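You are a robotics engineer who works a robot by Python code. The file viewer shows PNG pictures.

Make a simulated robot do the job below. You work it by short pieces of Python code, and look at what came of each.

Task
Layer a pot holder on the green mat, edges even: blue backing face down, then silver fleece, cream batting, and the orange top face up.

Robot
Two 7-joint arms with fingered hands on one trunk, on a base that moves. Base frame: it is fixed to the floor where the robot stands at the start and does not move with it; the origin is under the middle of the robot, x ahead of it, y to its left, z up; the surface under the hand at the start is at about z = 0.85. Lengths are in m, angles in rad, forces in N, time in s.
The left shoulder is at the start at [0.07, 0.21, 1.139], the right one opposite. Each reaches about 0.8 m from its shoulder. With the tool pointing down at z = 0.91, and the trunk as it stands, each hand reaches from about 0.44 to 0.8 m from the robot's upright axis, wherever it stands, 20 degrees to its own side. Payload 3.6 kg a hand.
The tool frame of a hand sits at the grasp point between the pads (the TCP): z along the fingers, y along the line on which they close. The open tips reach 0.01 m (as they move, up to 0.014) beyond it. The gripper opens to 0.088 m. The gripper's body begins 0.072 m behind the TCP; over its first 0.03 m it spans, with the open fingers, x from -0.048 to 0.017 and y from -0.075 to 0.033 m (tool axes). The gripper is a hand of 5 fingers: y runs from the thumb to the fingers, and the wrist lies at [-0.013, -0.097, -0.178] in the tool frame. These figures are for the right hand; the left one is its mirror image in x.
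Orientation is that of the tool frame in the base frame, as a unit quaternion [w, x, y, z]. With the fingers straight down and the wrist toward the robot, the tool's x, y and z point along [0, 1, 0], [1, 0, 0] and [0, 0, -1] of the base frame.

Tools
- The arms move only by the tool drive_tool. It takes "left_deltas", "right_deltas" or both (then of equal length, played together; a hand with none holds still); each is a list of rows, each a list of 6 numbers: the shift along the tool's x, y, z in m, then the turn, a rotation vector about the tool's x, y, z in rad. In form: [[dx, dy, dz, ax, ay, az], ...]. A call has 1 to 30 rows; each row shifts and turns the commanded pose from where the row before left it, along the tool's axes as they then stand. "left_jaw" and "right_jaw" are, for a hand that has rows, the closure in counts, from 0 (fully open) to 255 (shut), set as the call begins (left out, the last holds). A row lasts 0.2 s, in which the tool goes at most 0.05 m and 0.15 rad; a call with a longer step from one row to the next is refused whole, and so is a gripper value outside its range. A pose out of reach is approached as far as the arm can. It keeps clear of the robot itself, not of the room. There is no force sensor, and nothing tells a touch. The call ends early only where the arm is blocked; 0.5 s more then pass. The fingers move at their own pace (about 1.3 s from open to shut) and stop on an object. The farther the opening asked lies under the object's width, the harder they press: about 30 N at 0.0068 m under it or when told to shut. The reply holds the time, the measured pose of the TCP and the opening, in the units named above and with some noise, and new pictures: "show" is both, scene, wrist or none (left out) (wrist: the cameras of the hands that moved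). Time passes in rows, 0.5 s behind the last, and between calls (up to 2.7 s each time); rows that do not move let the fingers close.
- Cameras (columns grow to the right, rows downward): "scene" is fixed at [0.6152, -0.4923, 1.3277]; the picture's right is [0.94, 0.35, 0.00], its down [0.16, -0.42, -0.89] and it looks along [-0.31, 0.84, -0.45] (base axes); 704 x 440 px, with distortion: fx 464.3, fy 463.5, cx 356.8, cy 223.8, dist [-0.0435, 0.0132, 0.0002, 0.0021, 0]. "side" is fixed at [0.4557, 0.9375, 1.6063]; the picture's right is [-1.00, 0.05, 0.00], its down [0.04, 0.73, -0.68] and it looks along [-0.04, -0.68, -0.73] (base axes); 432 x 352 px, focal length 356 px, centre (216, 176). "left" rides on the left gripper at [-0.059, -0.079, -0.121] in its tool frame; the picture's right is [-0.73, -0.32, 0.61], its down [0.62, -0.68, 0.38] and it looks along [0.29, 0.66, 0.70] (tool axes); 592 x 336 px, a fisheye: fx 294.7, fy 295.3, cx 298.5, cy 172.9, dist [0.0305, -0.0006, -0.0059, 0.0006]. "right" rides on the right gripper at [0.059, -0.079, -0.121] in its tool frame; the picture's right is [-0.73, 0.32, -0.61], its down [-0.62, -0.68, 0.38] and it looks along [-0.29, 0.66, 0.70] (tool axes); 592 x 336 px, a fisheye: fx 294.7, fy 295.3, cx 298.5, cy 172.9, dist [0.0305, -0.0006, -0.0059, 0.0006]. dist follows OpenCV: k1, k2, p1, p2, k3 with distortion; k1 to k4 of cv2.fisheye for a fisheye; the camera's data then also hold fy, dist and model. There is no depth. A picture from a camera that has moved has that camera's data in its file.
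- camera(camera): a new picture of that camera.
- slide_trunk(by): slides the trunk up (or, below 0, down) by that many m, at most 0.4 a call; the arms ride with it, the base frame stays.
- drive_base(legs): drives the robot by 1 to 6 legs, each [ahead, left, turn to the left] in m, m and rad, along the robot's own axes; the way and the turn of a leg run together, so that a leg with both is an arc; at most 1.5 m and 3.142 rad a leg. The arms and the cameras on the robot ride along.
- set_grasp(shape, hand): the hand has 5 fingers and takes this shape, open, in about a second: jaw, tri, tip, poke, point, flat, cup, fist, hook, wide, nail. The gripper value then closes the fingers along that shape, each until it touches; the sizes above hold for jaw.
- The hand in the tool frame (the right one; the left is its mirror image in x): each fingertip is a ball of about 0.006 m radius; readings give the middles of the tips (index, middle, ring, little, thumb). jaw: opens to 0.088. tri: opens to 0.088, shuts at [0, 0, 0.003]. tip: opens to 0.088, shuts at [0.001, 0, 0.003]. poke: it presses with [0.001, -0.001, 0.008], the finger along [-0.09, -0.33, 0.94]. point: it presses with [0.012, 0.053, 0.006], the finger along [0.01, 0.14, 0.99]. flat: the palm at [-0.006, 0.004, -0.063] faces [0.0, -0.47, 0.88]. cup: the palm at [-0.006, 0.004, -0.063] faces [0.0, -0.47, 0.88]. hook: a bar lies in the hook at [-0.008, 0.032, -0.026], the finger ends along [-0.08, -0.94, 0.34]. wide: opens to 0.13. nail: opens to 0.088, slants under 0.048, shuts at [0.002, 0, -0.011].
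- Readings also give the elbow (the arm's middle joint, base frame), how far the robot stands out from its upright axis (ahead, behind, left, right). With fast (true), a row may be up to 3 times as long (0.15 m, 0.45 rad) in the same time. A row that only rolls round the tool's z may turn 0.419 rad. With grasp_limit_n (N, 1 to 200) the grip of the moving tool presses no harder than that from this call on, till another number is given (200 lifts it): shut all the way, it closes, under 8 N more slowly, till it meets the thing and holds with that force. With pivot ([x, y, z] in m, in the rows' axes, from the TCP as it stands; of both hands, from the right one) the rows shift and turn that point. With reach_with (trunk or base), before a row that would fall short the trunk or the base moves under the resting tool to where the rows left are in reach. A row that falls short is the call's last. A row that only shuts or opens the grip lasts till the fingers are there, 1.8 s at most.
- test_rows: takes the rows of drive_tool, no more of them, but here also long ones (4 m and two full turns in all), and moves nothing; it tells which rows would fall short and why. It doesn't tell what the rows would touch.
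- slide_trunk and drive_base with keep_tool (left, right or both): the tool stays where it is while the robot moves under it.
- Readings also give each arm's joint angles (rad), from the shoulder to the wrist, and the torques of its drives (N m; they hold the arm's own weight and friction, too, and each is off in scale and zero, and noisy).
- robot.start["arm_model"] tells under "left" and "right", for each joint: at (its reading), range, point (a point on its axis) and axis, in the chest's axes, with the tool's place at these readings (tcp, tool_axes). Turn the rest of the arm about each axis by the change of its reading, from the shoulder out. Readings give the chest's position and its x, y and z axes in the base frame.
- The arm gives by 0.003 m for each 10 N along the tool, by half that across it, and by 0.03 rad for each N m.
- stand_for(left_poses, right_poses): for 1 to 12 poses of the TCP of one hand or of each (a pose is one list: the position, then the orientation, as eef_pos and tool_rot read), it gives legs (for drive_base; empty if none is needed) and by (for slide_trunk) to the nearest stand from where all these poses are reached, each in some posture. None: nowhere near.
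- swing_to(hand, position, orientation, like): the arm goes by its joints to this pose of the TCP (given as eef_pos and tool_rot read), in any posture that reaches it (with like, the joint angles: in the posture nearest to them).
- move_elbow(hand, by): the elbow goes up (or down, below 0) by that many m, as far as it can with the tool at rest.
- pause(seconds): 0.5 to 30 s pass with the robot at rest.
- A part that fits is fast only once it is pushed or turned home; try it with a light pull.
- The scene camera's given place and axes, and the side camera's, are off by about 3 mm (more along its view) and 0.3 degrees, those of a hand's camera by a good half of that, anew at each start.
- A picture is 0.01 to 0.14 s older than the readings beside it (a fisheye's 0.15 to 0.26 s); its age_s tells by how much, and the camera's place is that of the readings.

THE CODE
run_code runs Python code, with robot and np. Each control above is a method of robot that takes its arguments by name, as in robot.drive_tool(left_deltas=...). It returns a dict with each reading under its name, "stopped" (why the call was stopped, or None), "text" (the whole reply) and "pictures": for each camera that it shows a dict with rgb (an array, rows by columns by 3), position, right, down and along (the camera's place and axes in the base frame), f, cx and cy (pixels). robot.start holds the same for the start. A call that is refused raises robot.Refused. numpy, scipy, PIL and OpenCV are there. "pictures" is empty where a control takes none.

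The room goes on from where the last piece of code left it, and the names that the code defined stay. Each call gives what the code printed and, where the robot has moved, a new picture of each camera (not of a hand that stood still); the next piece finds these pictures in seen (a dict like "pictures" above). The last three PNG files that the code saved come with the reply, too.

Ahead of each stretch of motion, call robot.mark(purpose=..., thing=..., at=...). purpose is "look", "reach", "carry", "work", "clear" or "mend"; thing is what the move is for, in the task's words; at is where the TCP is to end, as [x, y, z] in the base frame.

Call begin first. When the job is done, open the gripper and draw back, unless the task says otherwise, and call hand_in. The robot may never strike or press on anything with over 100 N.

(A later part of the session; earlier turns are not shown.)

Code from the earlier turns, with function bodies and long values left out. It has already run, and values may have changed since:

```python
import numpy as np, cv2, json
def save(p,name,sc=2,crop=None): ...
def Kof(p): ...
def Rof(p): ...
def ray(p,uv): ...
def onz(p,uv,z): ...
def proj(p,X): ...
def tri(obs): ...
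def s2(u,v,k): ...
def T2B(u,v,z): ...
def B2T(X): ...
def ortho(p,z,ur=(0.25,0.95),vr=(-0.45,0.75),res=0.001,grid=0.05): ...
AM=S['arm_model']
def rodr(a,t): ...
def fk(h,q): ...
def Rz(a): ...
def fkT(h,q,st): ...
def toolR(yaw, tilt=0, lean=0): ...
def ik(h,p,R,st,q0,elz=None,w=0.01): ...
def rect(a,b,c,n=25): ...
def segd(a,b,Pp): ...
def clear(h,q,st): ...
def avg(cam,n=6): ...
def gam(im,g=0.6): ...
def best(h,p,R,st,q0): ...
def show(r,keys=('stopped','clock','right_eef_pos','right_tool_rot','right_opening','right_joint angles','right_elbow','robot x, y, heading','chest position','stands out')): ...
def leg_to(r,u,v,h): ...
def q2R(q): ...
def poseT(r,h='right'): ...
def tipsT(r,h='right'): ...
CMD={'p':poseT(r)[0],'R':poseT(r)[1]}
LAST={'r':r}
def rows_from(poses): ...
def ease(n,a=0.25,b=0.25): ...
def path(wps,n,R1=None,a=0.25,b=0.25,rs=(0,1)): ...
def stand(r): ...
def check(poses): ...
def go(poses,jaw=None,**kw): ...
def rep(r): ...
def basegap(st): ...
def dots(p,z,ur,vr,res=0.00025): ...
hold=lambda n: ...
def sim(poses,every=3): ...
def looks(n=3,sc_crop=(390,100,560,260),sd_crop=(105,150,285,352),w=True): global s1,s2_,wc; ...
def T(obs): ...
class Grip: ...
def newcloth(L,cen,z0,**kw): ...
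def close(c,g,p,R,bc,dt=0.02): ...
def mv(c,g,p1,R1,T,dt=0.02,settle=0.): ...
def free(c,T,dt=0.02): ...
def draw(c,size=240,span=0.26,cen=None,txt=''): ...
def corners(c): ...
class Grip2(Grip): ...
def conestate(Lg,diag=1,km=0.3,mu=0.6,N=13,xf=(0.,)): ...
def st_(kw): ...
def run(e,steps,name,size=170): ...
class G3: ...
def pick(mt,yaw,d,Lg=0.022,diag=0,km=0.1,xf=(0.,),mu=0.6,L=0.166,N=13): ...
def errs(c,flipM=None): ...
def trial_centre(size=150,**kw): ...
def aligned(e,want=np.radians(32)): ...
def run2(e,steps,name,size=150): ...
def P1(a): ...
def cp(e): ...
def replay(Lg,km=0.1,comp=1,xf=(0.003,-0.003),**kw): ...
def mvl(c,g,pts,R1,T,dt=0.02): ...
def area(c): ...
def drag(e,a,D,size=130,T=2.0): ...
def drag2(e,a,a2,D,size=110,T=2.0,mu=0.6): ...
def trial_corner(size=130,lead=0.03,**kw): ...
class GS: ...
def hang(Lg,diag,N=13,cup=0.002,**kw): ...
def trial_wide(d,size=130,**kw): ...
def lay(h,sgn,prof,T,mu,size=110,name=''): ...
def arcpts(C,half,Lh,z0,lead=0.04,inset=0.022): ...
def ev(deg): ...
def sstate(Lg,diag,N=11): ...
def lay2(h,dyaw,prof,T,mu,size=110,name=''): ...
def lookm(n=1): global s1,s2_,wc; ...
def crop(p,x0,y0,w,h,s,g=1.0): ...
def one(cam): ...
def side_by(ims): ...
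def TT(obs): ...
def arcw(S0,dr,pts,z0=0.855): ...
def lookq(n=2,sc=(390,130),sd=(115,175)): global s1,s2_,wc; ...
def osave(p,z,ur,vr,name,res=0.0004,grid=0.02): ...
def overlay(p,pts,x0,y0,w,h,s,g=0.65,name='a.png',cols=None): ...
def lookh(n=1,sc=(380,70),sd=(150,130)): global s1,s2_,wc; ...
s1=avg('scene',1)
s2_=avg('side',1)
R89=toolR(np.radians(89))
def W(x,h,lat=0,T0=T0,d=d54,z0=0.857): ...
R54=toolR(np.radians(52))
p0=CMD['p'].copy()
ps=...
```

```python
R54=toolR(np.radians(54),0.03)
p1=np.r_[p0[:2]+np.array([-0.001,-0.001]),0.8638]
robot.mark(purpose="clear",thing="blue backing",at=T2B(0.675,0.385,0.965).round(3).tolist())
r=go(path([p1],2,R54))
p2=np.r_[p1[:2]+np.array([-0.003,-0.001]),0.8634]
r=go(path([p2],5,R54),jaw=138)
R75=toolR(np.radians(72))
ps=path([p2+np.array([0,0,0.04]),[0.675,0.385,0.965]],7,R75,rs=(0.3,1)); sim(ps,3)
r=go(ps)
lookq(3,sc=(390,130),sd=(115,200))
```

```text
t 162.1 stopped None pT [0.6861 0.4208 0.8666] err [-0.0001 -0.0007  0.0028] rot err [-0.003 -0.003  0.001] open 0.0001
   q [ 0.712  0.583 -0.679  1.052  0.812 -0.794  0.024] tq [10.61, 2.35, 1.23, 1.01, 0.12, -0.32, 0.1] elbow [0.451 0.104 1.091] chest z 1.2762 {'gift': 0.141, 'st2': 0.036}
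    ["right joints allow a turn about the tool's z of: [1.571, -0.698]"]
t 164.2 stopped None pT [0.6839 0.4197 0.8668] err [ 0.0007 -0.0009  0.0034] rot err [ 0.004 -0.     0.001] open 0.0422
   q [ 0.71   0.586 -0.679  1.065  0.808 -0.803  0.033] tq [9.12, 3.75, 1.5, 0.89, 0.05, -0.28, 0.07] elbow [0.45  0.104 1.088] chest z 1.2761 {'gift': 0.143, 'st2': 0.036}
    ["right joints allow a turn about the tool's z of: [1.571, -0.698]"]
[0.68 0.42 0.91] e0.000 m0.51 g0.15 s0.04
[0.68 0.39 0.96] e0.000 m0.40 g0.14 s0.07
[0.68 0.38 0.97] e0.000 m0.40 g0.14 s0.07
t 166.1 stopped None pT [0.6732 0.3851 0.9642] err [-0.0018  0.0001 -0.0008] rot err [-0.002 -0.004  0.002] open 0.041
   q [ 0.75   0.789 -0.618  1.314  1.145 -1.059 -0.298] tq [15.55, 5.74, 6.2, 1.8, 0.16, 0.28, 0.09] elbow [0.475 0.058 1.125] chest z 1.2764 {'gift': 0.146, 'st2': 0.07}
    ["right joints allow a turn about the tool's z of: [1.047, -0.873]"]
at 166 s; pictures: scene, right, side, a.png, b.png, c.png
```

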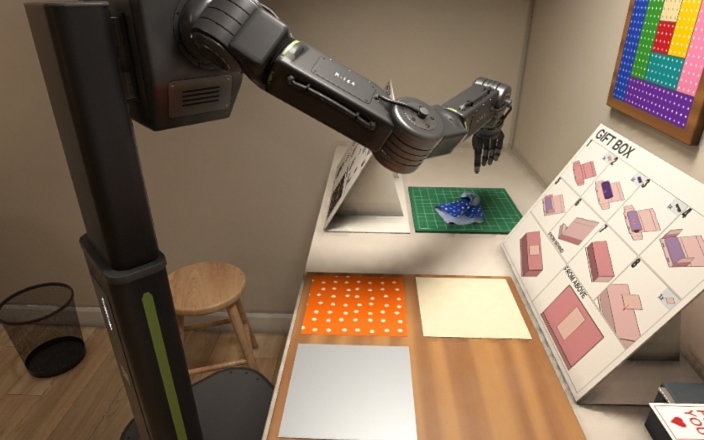

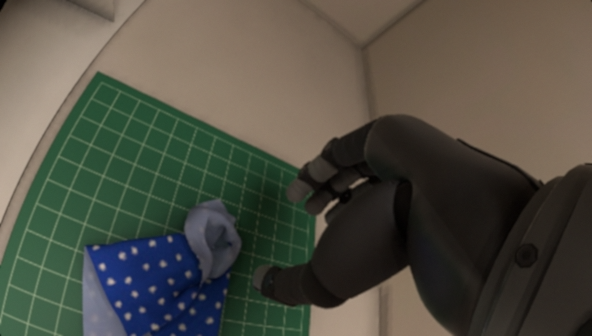

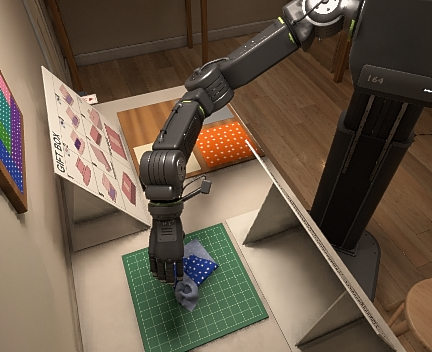

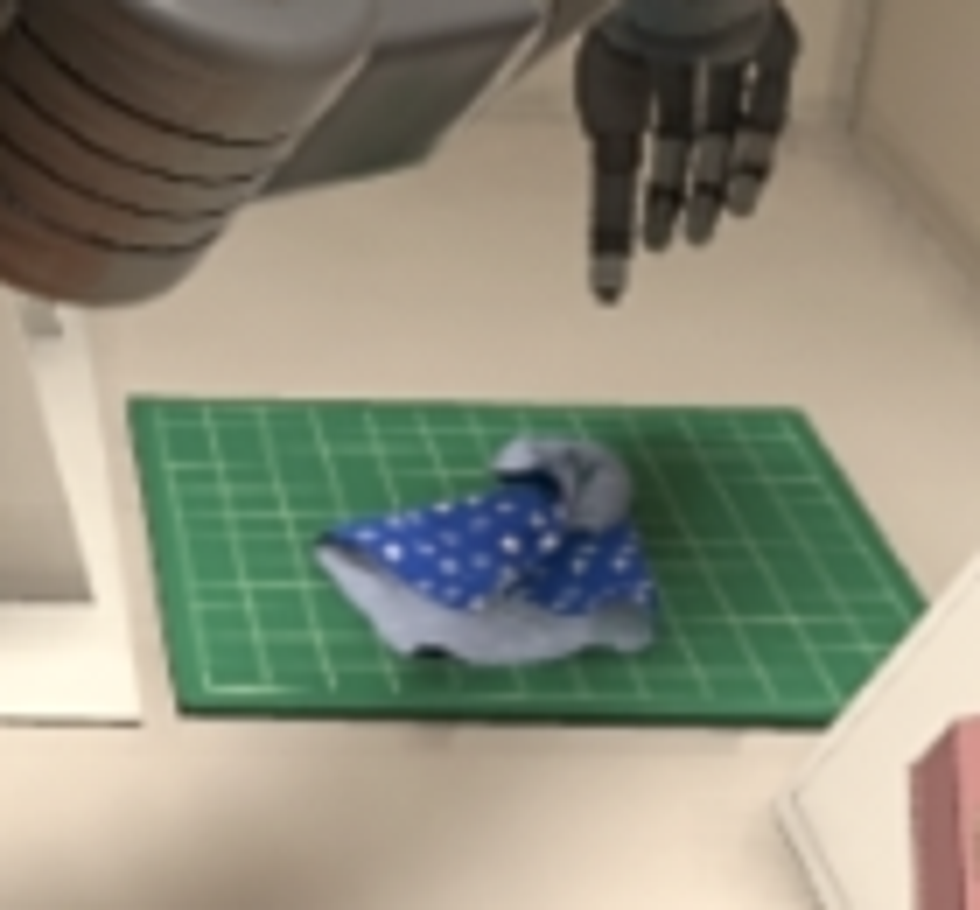

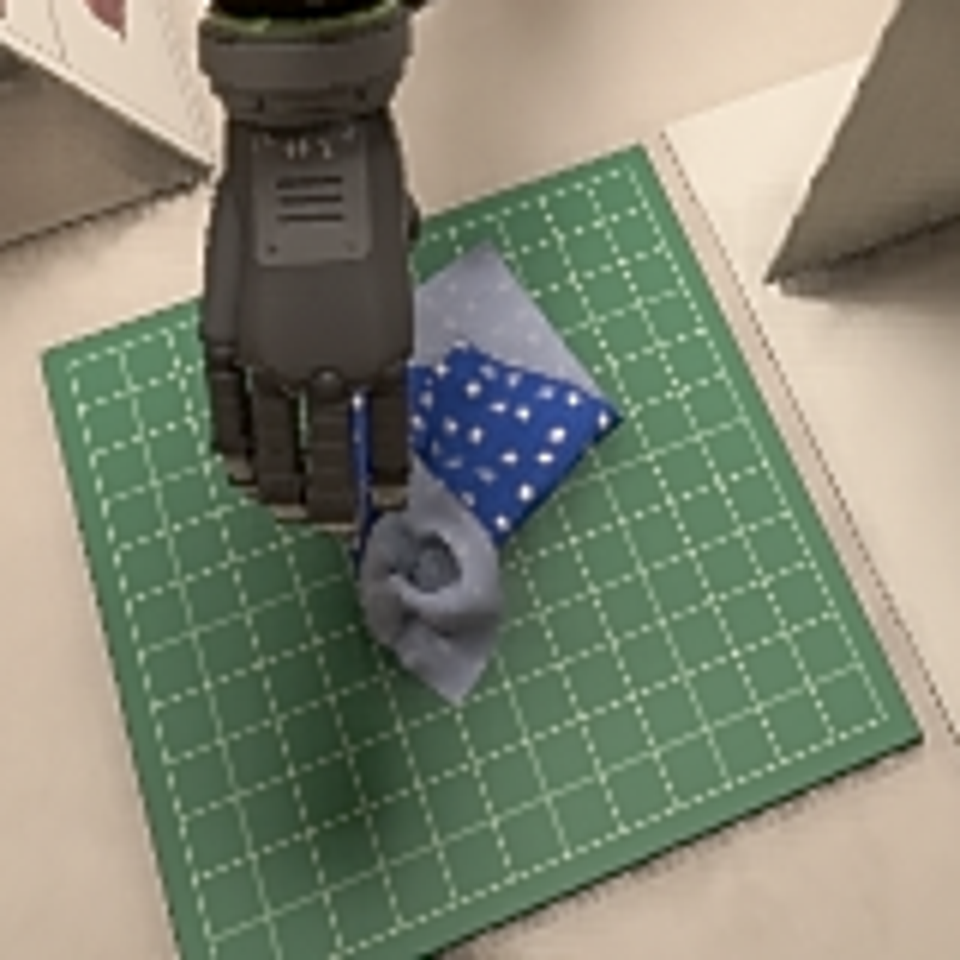

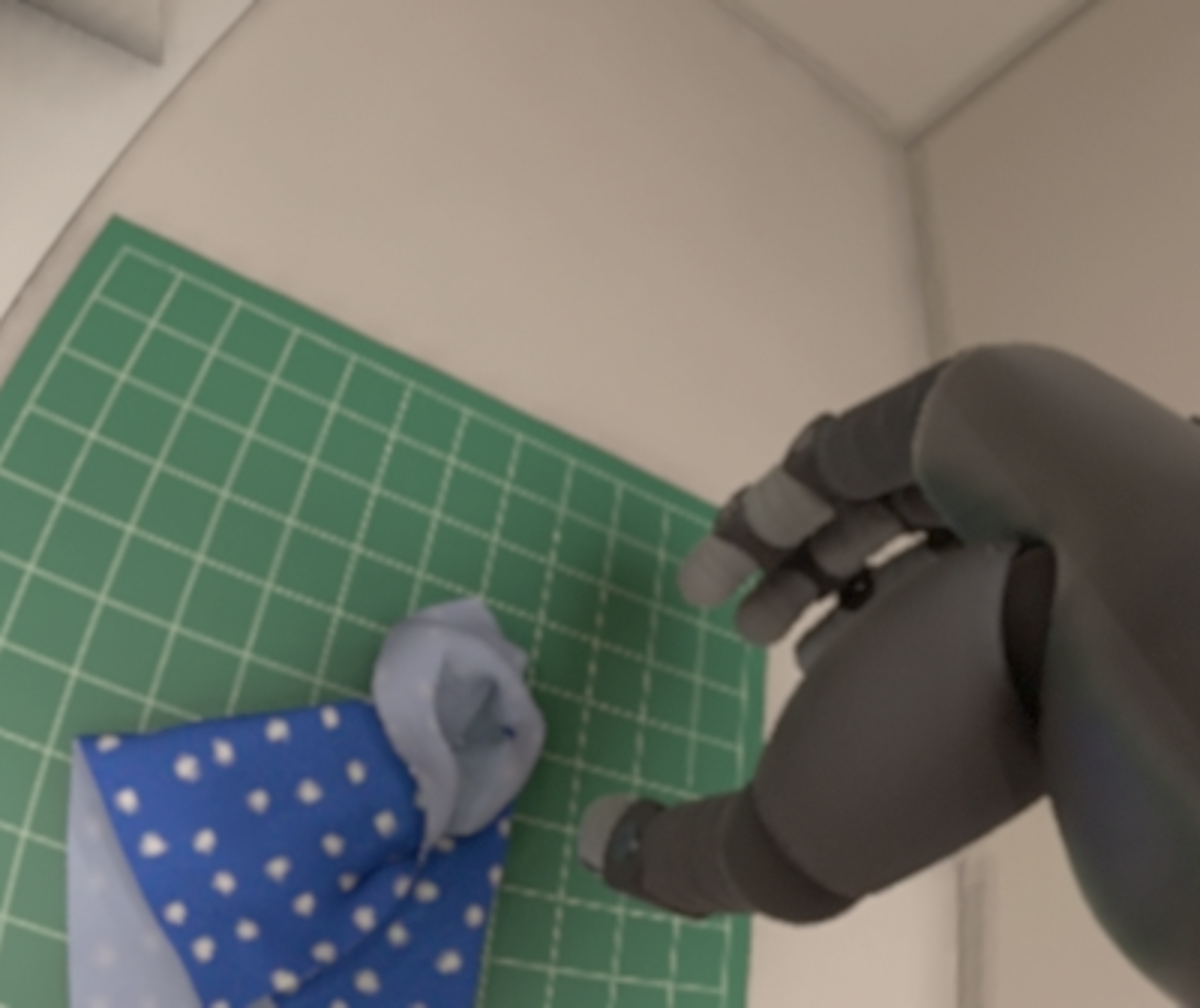

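```python
s1=avg('scene',8); s2_=avg('side',8); wc=avg('right',4)
crop(s1,430,185,60,45,17,0.85).save('a.png')
crop(s2_,170,232,55,55,17,0.7).save('b.png')
crop(wc,75,230,170,106,6,0.55).save('c.png')
```

```text
at 166 s; pictures: a.png, b.png, c.png
```

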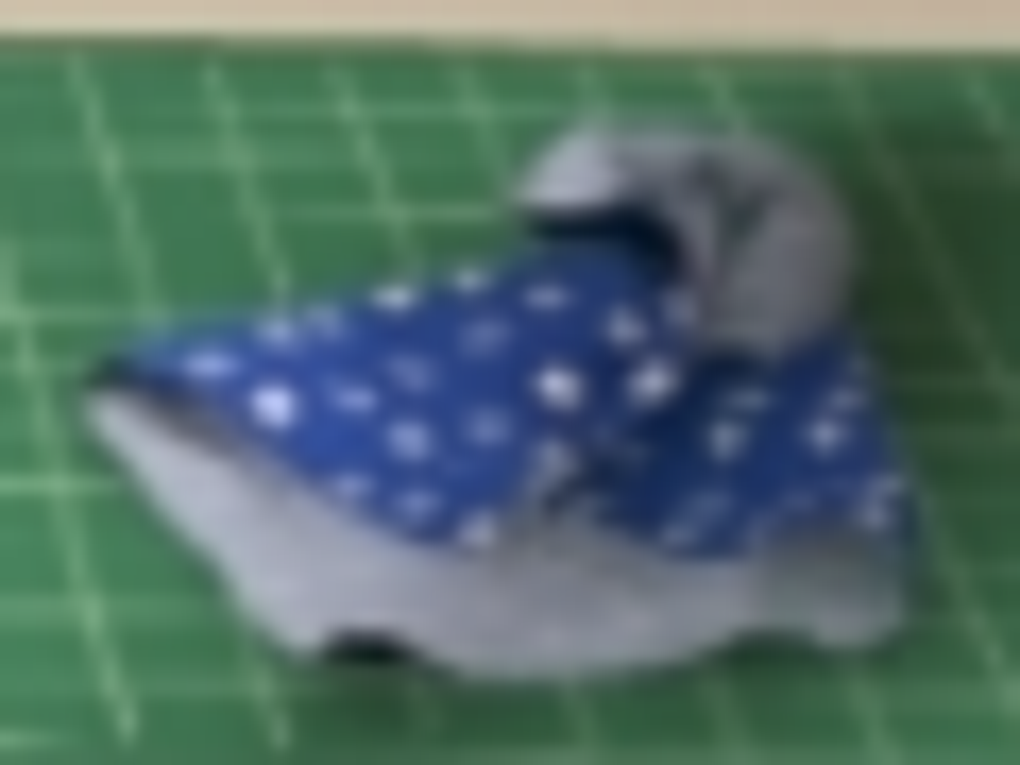

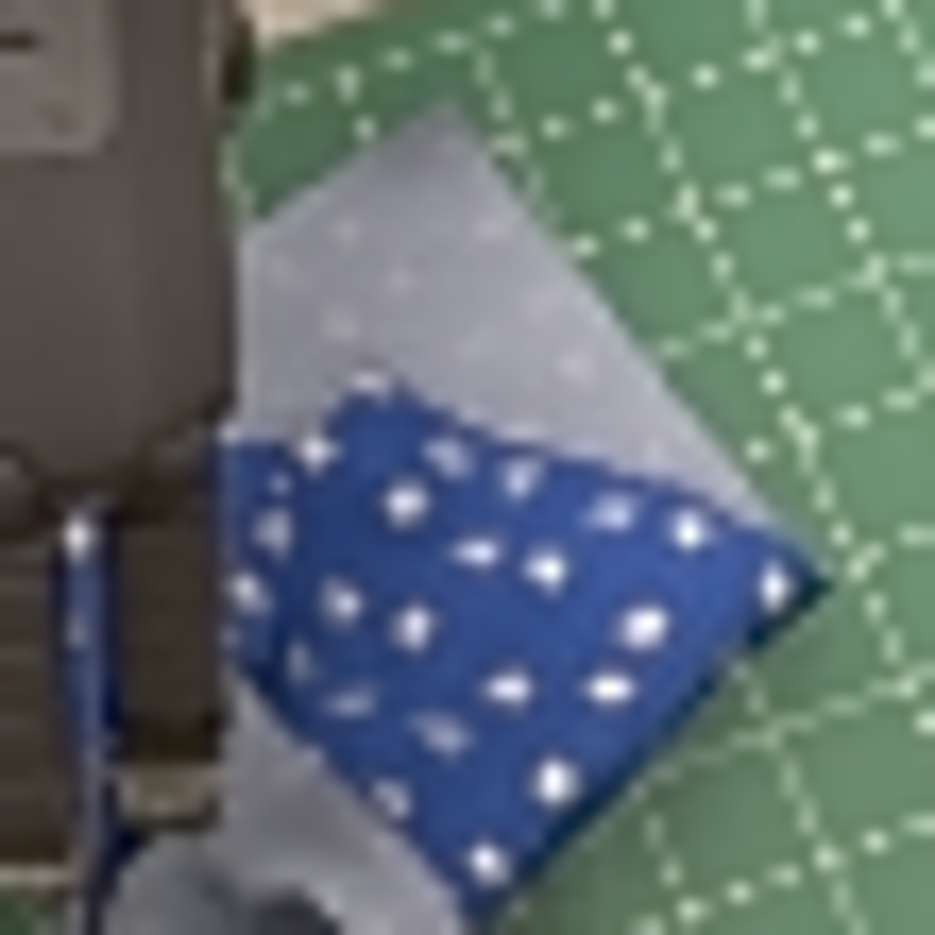

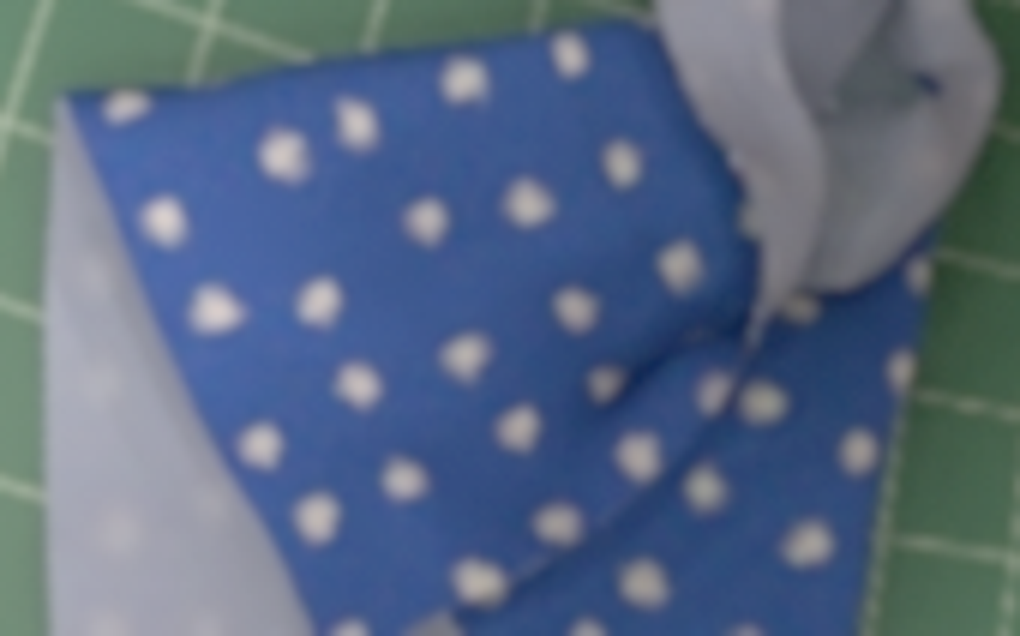

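```python
def P_(x,y,x0,y0,s): return (x0+x/s-0.5,y0+y/s-0.5)
S_=lambda x,y:(s1,P_(x,y,430,185,17)); D_=lambda x,y:(s2_,P_(x,y,170,232,17)); W_=lambda x,y:(wc,P_(x,y,75,230,6))
print('tipA',T([S_(550,450),D_(375,375)]))
print('tipA',T([S_(480,535),D_(375,375)]))
print('tipA wc',T([S_(550,450),W_(440,620)]))
print('tipA wc/side',T([D_(375,375),W_(440,620)]))
print('fold end',T([S_(90,385),D_(830,580),W_(62,95)]))
print('tail',T([S_(290,655),D_(445,100)]))
print('dot',T([S_(272,403),D_(688,528),W_(163,220)]))
print('dots',T([D_(403,502),W_(478,582)]),T([D_(340,600),W_(558,525)]),T([D_(413,627),W_(518,428)]),T([D_(545,568),W_(357,385)]),T([D_(478,552),W_(403,480)]),T([D_(445,455),W_(350,632)]))
for p,uv in (S_(900,640),S_(915,520),S_(700,555),S_(850,340)): print(B2T(onz(p,uv,0.858)).round(3))
print('B tip',B2T(onz(s2_,P_(455,705,115,200,6),0.857)).round(3))
```

```text
tipA (array([0.631, 0.319, 0.873]), [0.006, 0.006])
tipA (array([0.625, 0.314, 0.863]), [0.0021, 0.0021])
tipA wc (array([0.635, 0.316, 0.874]), [0.0015, 0.0015])
tipA wc/side (array([0.629, 0.319, 0.875]), [0.0046, 0.0046])
fold end (array([0.578, 0.364, 0.861]), [0.0027, 0.0029, 0.0021])
tail (array([0.598, 0.276, 0.862]), [0.0014, 0.0014])
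dot (array([0.596, 0.352, 0.865]), [0.0078, 0.0049, 0.0032])
dots (array([0.633, 0.326, 0.857]), [0.0088, 0.0088]) (array([0.644, 0.334, 0.851]), [0.0074, 0.0074]) (array([0.636, 0.344, 0.854]), [0.0069, 0.0069]) (array([0.616, 0.343, 0.853]), [0.0061, 0.0061]) (array([0.623, 0.335, 0.85 ]), [0.0072, 0.0072]) (array([0.622, 0.314, 0.843]), [0.0074, 0.0074])
[[0.681 0.292 0.858]]
[[0.691 0.33  0.858]]
[[0.659 0.318 0.858]]
[[0.694 0.391 0.858]]
B tip [[0.674 0.453 0.857]]
at 166 s; pictures: none, as the robot has not moved
```

```python
r=LAST['r']; qn=np.array(r['right_joint angles']); stn=stand(r)
o=ik('right',np.array([0.69,0.42,0.868]),toolR(np.radians(54)),stn,qn); print(o)
print(clear('right',o[0],stn))
o=fkT('right',qn,stn); print([type(x) for x in o], [np.shape(x) for x in o])
print(np.round(o[-1],3) if not isinstance(o[-1],dict) else o[-1])
print(best('right',np.array([0.69,0.42,0.868]),toolR(np.radians(54)),stn,qn))
```

```text
(array([ 0.7574,  0.554 , -0.6743,  0.9661,  0.8409, -0.8214, -0.0351]), np.float64(2.973006470138395e-06), np.float64(2.0307065332879396e-05), array([[0.157 , 0.1289, 1.2765],
       [0.2047, 0.0805, 1.2764],
       [0.277 , 0.0839, 1.2196],
       [0.4513, 0.1189, 1.0958],
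       [0.5234, 0.1779, 1.0663],
       [0.6432, 0.3342, 1.0458],
       [0.6627, 0.361 , 1.0019]]))
{'gift': np.float64(0.138), 'st2': np.float64(0.029)}
[<class 'numpy.ndarray'>, <class 'numpy.ndarray'>, <class 'numpy.ndarray'>] [(3,), (3, 3), (7, 3)]
[[0.157 0.129 1.276]
 [0.205 0.08  1.276]
 [0.282 0.065 1.229]
 [0.472 0.055 1.126]
 [0.544 0.122 1.12 ]
 [0.651 0.287 1.144]
 [0.661 0.318 1.1  ]]
(array([ 0.7574,  0.5539, -0.6743,  0.9661,  0.8409, -0.8214, -0.035 ]), np.float64(3.303499912696694e-07), np.float64(0.5922896501089456), array([[0.157 , 0.1289, 1.2765],
       [0.2047, 0.0805, 1.2764],
       [0.277 , 0.0839, 1.2196],
       [0.4513, 0.1189, 1.0958],
       [0.5234, 0.178 , 1.0663],
       [0.6432, 0.3342, 1.0458],
       [0.6627, 0.361 , 1.0019]]))
at 166 s; pictures: none, as the robot has not moved
```

```python
POS={'NL':([0.569,0.44,0.868],120),'NL100':([0.569,0.44,0.868],100),'FL':([0.705,0.445,0.866],56),'FR':([0.755,0.32,0.868],40),'pickA':([0.634,0.318,0.87],100)}
def evalstand(st,POS=POS,dz=(None,)):
    out={}
    for k,(p,yaw) in POS.items():
        q,e,er,pts=ik('right',np.array(p),toolR(np.radians(yaw)),st,qn)
        c=clear('right',q,st); rg_=np.array(AM['right']['range']); m=np.min(np.minimum(q-rg_[:,0],rg_[:,1]-q))
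        out[k]='e%.3f q4 %.2f m%.2f s%.3f g%.2f'%(e,q[3],m,c['st2'],c['gift'])
    return out
for st in [stn,(stn[0],stn[1],stn[2],1.20),(stn[0],stn[1],stn[2],1.13),(0.008,0.14,0.778,1.20),(0.008,0.14,0.778,1.13),(0.008,0.10,0.778,1.13)]:
    print(np.round(st,3)); print('   ',evalstand(st))
for h in (0.6,0.78,0.95,1.1,1.3,1.57):
    print(h,basegap((0.0,0.14,h,1.2)), fkT('right',qn,(0.0,0.14,h,1.2))[2][1].round(3))
```

```text
[0.008 0.184 0.778 1.276]
    {'NL': 'e0.000 q4 0.95 m0.17 s0.007 g0.16', 'NL100': 'e0.000 q4 1.19 m0.39 s0.026 g0.17', 'FL': 'e0.000 q4 0.69 m0.65 s-0.005 g0.14', 'FR': 'e0.000 q4 0.92 m0.63 s0.085 g0.04', 'pickA': 'e0.000 q4 1.16 m0.30 s0.106 g0.07'}
[0.008 0.184 0.778 1.2  ]
    {'NL': 'e0.000 q4 1.16 m0.07 s0.039 g0.15', 'NL100': 'e0.000 q4 1.37 m0.26 s0.029 g0.16', 'FL': 'e0.000 q4 0.97 m0.45 s0.034 g0.13', 'FR': 'e0.000 q4 1.14 m0.44 s0.113 g0.04', 'pickA': 'e0.000 q4 1.34 m0.20 s0.117 g0.07'}
[0.008 0.184 0.778 1.13 ]
    {'NL': 'e0.000 q4 1.27 m0.00 s0.058 g0.14', 'NL100': 'e0.000 q4 1.47 m0.14 s0.029 g0.14', 'FL': 'e0.000 q4 1.09 m0.29 s0.058 g0.12', 'FR': 'e0.000 q4 1.25 m0.28 s0.130 g0.04', 'pickA': 'e0.000 q4 1.44 m0.09 s0.117 g0.07'}
[0.008 0.14  0.778 1.2  ]
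    {'NL': 'e0.000 q4 0.97 m0.08 s0.031 g0.15', 'NL100': 'e0.000 q4 1.21 m0.27 s0.029 g0.16', 'FL': 'e0.000 q4 0.72 m0.51 s0.022 g0.14', 'FR': 'e0.000 q4 1.02 m0.44 s0.114 g0.04', 'pickA': 'e0.000 q4 1.25 m0.20 s0.117 g0.07'}
[0.008 0.14  0.778 1.13 ]
    {'NL': 'e0.000 q4 1.09 m0.00 s0.055 g0.14', 'NL100': 'e0.000 q4 1.32 m0.14 s0.029 g0.15', 'FL': 'e0.000 q4 0.89 m0.34 s0.049 g0.13', 'FR': 'e0.000 q4 1.14 m0.28 s0.132 g0.04', 'pickA': 'e0.000 q4 1.35 m0.08 s0.117 g0.07'}
[0.008 0.1   0.778 1.13 ]
    {'NL': 'e0.000 q4 0.88 m0.00 s0.041 g0.15', 'NL100': 'e0.000 q4 1.15 m0.16 s0.029 g0.15', 'FL': 'e0.000 q4 0.60 m0.42 s0.028 g0.14', 'FR': 'e0.000 q4 1.00 m0.30 s0.131 g0.04', 'pickA': 'e0.000 q4 1.25 m0.08 s0.117 g0.07'}
0.6 (array([0.075, 0.124, 0.103]), np.float64(0.29)) [0.175 0.003 1.2  ]
0.78 (array([0.079, 0.123, 0.075]), np.float64(0.295)) [0.197 0.037 1.2  ]
0.95 (array([0.101, 0.111, 0.054]), np.float64(0.291)) [0.211 0.071 1.2  ]
1.1 (array([0.125, 0.092, 0.053]), np.float64(0.282)) [0.219 0.104 1.2  ]
1.3 (array([0.144, 0.06 , 0.078]), np.float64(0.262)) [0.222 0.148 1.2  ]
1.57 (array([0.145, 0.056, 0.115]), np.float64(0.22)) [0.212 0.207 1.2  ]
at 166 s; pictures: none, as the robot has not moved
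```

```python
robot.mark(purpose="mend",thing="blue backing",at=T2B(0.633,0.322,0.87).round(3).tolist())
r=robot.slide_trunk(by=-0.08,keep_tool='right'); LAST['r']=r
CMD['p'],CMD['R']=poseT(r); rep(r)
R95=toolR(np.radians(95),0.02)
ps=path([[0.645,0.338,0.925],[0.634,0.323,0.895]],7,R95); sim(ps,3); check(ps)
r=go(ps,jaw=155)
lookq(3,sc=(390,130),sd=(115,200)); crop(wc,140,110,240,226,4,0.6).save('c.png')
```

```text
t 167.8 stopped None pT [0.675  0.3854 0.9634] err [0. 0. 0.] rot err [0. 0. 0.] open 0.041
   q [ 0.88   0.84  -0.614  1.403  1.182 -1.22  -0.215] tq [15.81, 4.92, 6.04, 1.43, 0.15, 0.3, 0.08] elbow [0.49  0.052 1.075] chest z 1.1964 {'gift': 0.144, 'st2': 0.076}
[0.66 0.35 0.94] e0.000 m0.39 g0.12 s0.10
[0.64 0.32 0.9 ] e0.000 m0.41 g0.09 s0.11
[0.63 0.32 0.9 ] e0.000 m0.41 g0.09 s0.12
max step 0.0198 0.077
every row is in reach
right fingertips at the last pose, as now bent (base frame): [[0.481, 0.53, 0.892], [0.494, 0.536, 0.893], [0.507, 0.541, 0.896], [0.518, 0.548, 0.906], [0.507, 0.484, 0.892]]
t 169.8 stopped None pT [0.633  0.3241 0.8956] err [-0.001   0.0011  0.0006] rot err [ 0.005  0.003 -0.005] open 0.0355
   q [ 0.607  0.969 -0.532  1.466  1.506 -1.164 -0.754] tq [11.9, 7.02, 6.48, 1.81, 0.25, 0.29, 0.11] elbow [ 0.469 -0.003  1.056] chest z 1.1965 {'gift': 0.093, 'st2': 0.11}
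    ["right joints allow a turn about the tool's z of: [1.396, -0.698]"]
at 170 s; pictures: scene, right, left, side, a.png, b.png, c.png
```

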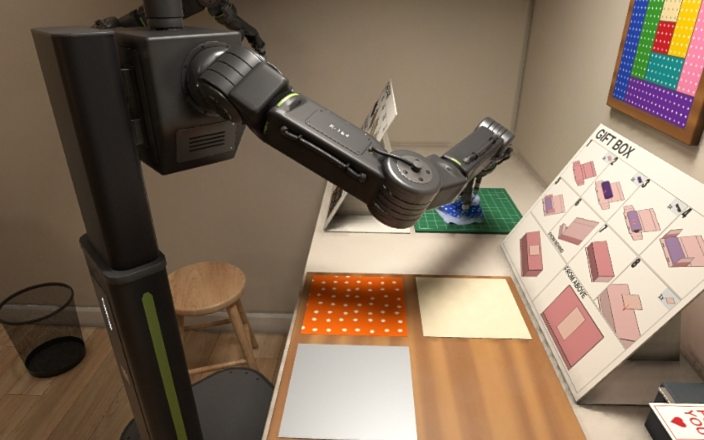

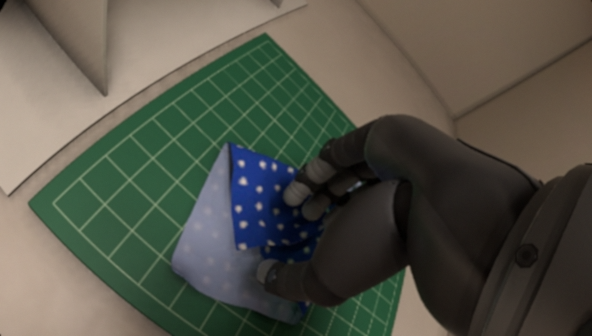

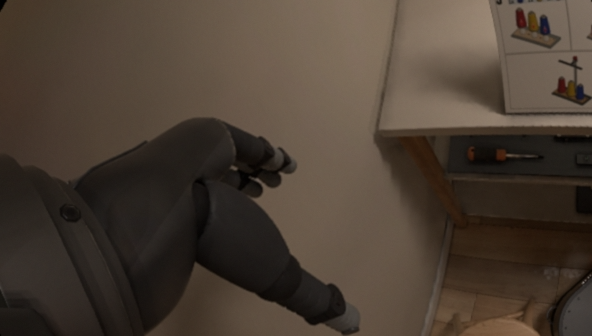

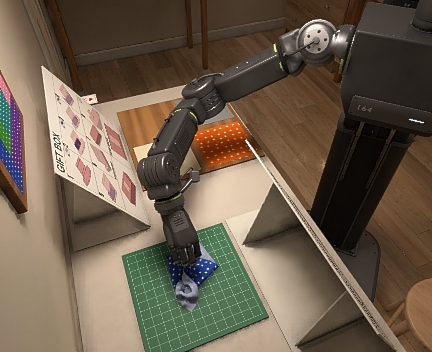

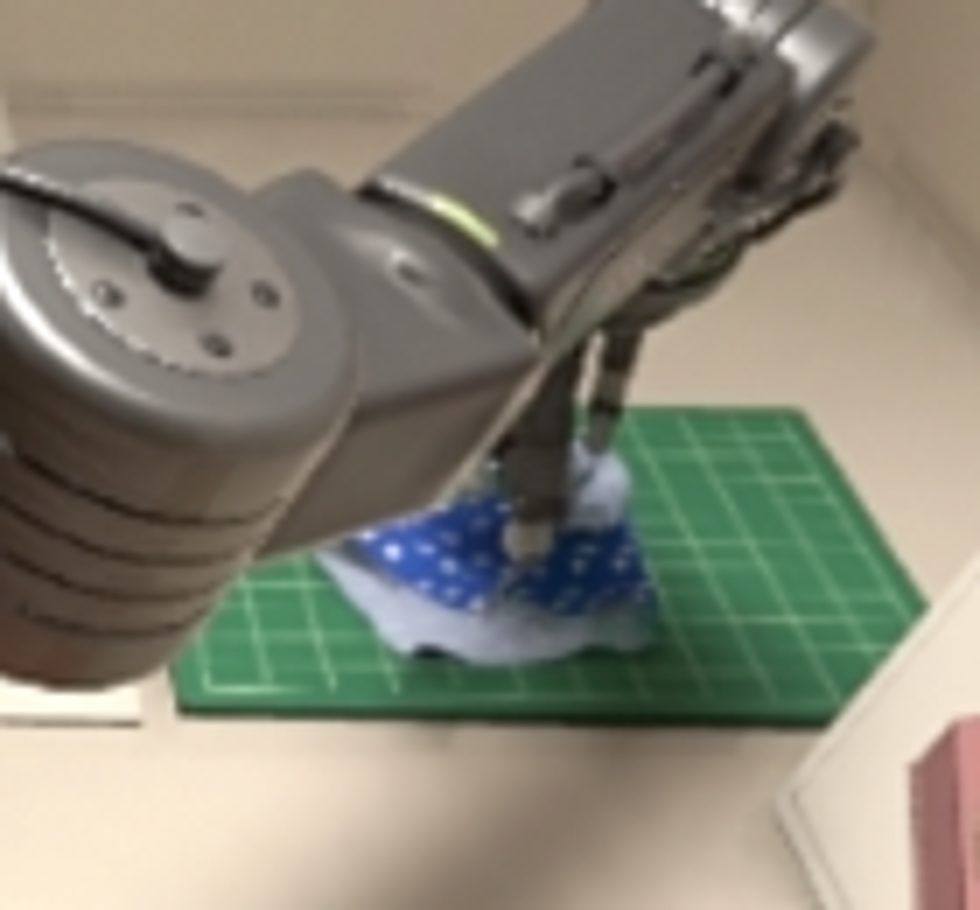

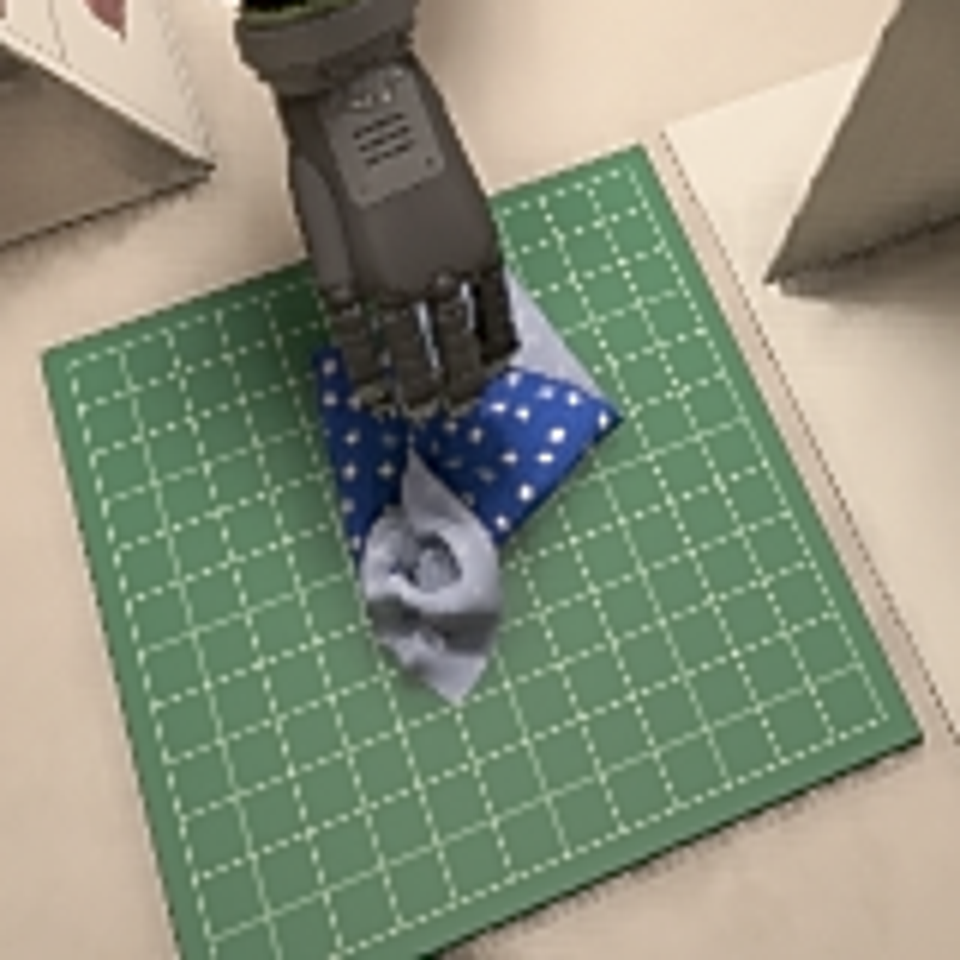

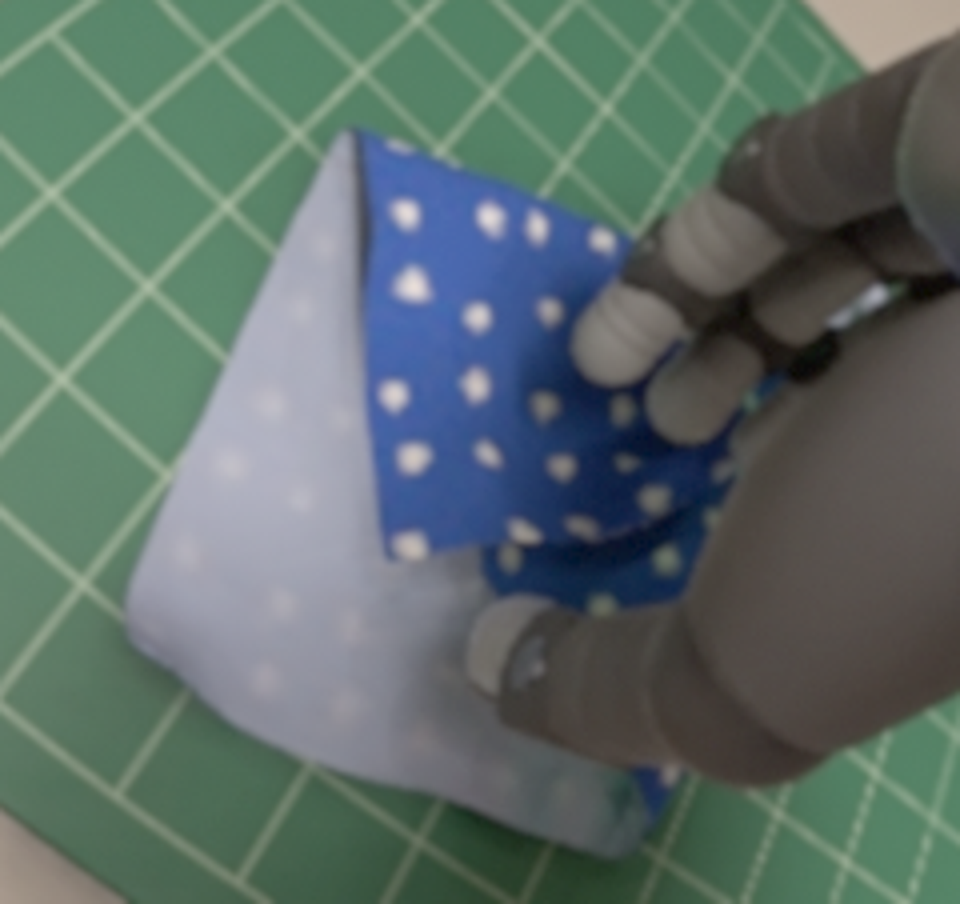

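```python
W2=lambda x,y:(wc,P_(x,y,140,110,4))
print('tip side',T([D_(385,372),W2(388,560)]))
print('tip scene',T([S_(470,545),W2(388,560)]))
print('tipdot',T([S_(480,530),W2(410,545)]),T([D_(370,382),W2(410,545)]))
print('dot2',T([S_(550,460),W2(523,530)]),T([D_(315,452),W2(523,530)]))
print('dot3',T([D_(272,530),W2(583,527)]))
for nm,a,b in [('e1',(445,455),(413,458)),('e2',(520,478),(393,395)),('i1',(403,502),(487,453)),('i2',(478,552),(545,405)),('i2b',(478,552),(476,385)),('i3',(545,568),(476,385)),('i4',(413,627),(545,405)),('i5',(340,600),(562,466)),('e3',(688,528),(405,213)),('e4',(608,513),(413,285))]:
    print(nm,T([D_(*a),W2(*b)]))
for xy in [(388,560),(523,545),(590,543),(480,550),(495,595)]:
    print(xy,[B2T(onz(wc,W2(*xy)[1],z)).round(3).ravel() for z in (0.858,0.864,0.870)])
crop(wc,215,205,100,75,10,0.6).save('a.png')
```

```text
tip side (array([0.623, 0.311, 0.858]), [0.0023, 0.0023])
tip scene (array([0.624, 0.308, 0.864]), [0.0005, 0.0005])
tipdot (array([0.626, 0.312, 0.864]), [0.0008, 0.0008]) (array([0.625, 0.314, 0.861]), [0.0012, 0.0012])
dot2 (array([0.638, 0.323, 0.87 ]), [0.0003, 0.0003]) (array([0.637, 0.325, 0.867]), [0.0014, 0.0014])
dot3 (array([0.646, 0.333, 0.866]), [0.0013, 0.0013])
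e1 (array([0.619, 0.327, 0.858]), [0.0012, 0.0012])
e2 (array([0.611, 0.334, 0.857]), [0.0014, 0.0014])
i1 (array([0.627, 0.334, 0.862]), [0.0011, 0.0011])
i2 (array([0.625, 0.346, 0.868]), [0.0056, 0.0056])
i2b (array([0.62 , 0.344, 0.86 ]), [0.0012, 0.0012])
i3 (array([0.616, 0.347, 0.858]), [0.0058, 0.0058])
i4 (array([0.632, 0.351, 0.859]), [0.0013, 0.0013])
i5 (array([0.64 , 0.343, 0.86 ]), [0.0013, 0.0013])
e3 (array([0.593, 0.354, 0.866]), [0.001, 0.001])
e4 (array([0.602, 0.347, 0.864]), [0.0009, 0.0009])
(388, 560) [array([0.626, 0.31 , 0.858]), array([0.624, 0.307, 0.864]), array([0.622, 0.305, 0.87 ])]
(523, 545) [array([0.643, 0.328, 0.858]), array([0.641, 0.324, 0.864]), array([0.638, 0.32 , 0.87 ])]
(590, 543) [array([0.653, 0.336, 0.858]), array([0.65 , 0.332, 0.864]), array([0.648, 0.328, 0.87 ])]
(480, 550) [array([0.637, 0.322, 0.858]), array([0.635, 0.318, 0.864]), array([0.633, 0.315, 0.87 ])]
(495, 595) [array([0.643, 0.317, 0.858]), array([0.641, 0.314, 0.864]), array([0.638, 0.311, 0.87 ])]
at 170 s; pictures: a.png
```

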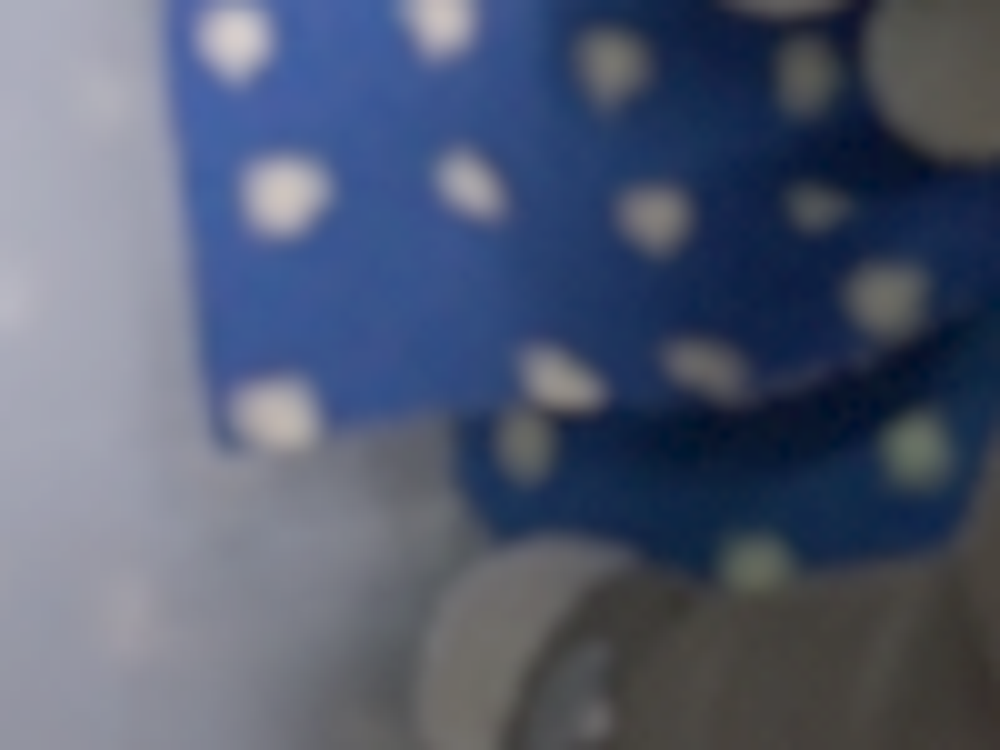

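```python
R100=toolR(np.radians(100),0.03)
pg=np.array([0.6225,0.321,0.8660])
r=go(path([pg+np.array([0.001,0,0.012]),pg],5,R100))
w0=avg('right',1)
r=go(hold(7),jaw=255)
w1=avg('right',1)
r=go(path([pg+np.array([-0.002,0.006,0.022])],3,R100))
lookq(2,sc=(390,130),sd=(115,200))
side_by([crop(w,160,120,180,200,2,0.6) for w in (w0,w1,wc)]).resize((1440,533)).save('c.png')
```

```text
t 171.3 stopped None pT [0.6214 0.3211 0.8675] err [-0.0011  0.0001  0.0015] rot err [0.003 0.001 0.002] open 0.0355
   q [ 0.553  0.948 -0.532  1.44   1.545 -1.143 -0.883] tq [12.76, 6.81, 6.06, 1.43, 0.28, 0.13, 0.12] elbow [ 0.463 -0.002  1.048] chest z 1.1965 {'gift': 0.081, 'st2': 0.1}
    ["right joints allow a turn about the tool's z of: [1.571, -0.698]"]
t 173.3 stopped None pT [0.6212 0.3213 0.8677] err [-0.0013  0.0003  0.0017] rot err [0.    0.003 0.002] open 0.0
   q [ 0.555  0.948 -0.532  1.44   1.545 -1.145 -0.881] tq [12.25, 7.52, 6.21, 1.59, 0.23, 0.17, 0.09] elbow [ 0.463 -0.002  1.048] chest z 1.1965 {'gift': 0.081, 'st2': 0.101}
    ["right joints allow a turn about the tool's z of: [1.571, -0.698]"]
t 174.5 stopped None pT [0.62   0.3274 0.8894] err [-0.0005  0.0004  0.0014] rot err [0.    0.003 0.002] open 0.0
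   q [ 0.592  0.955 -0.531  1.473  1.536 -1.178 -0.831] tq [12.95, 6.74, 6.58, 1.41, 0.37, 0.17, 0.1] elbow [ 0.468 -0.003  1.054] chest z 1.1965 {'gift': 0.094, 'st2': 0.104}
    ["right joints allow a turn about the tool's z of: [1.396, -0.698]"]
at 178 s; pictures: scene, right, side, a.png, b.png, c.png
```

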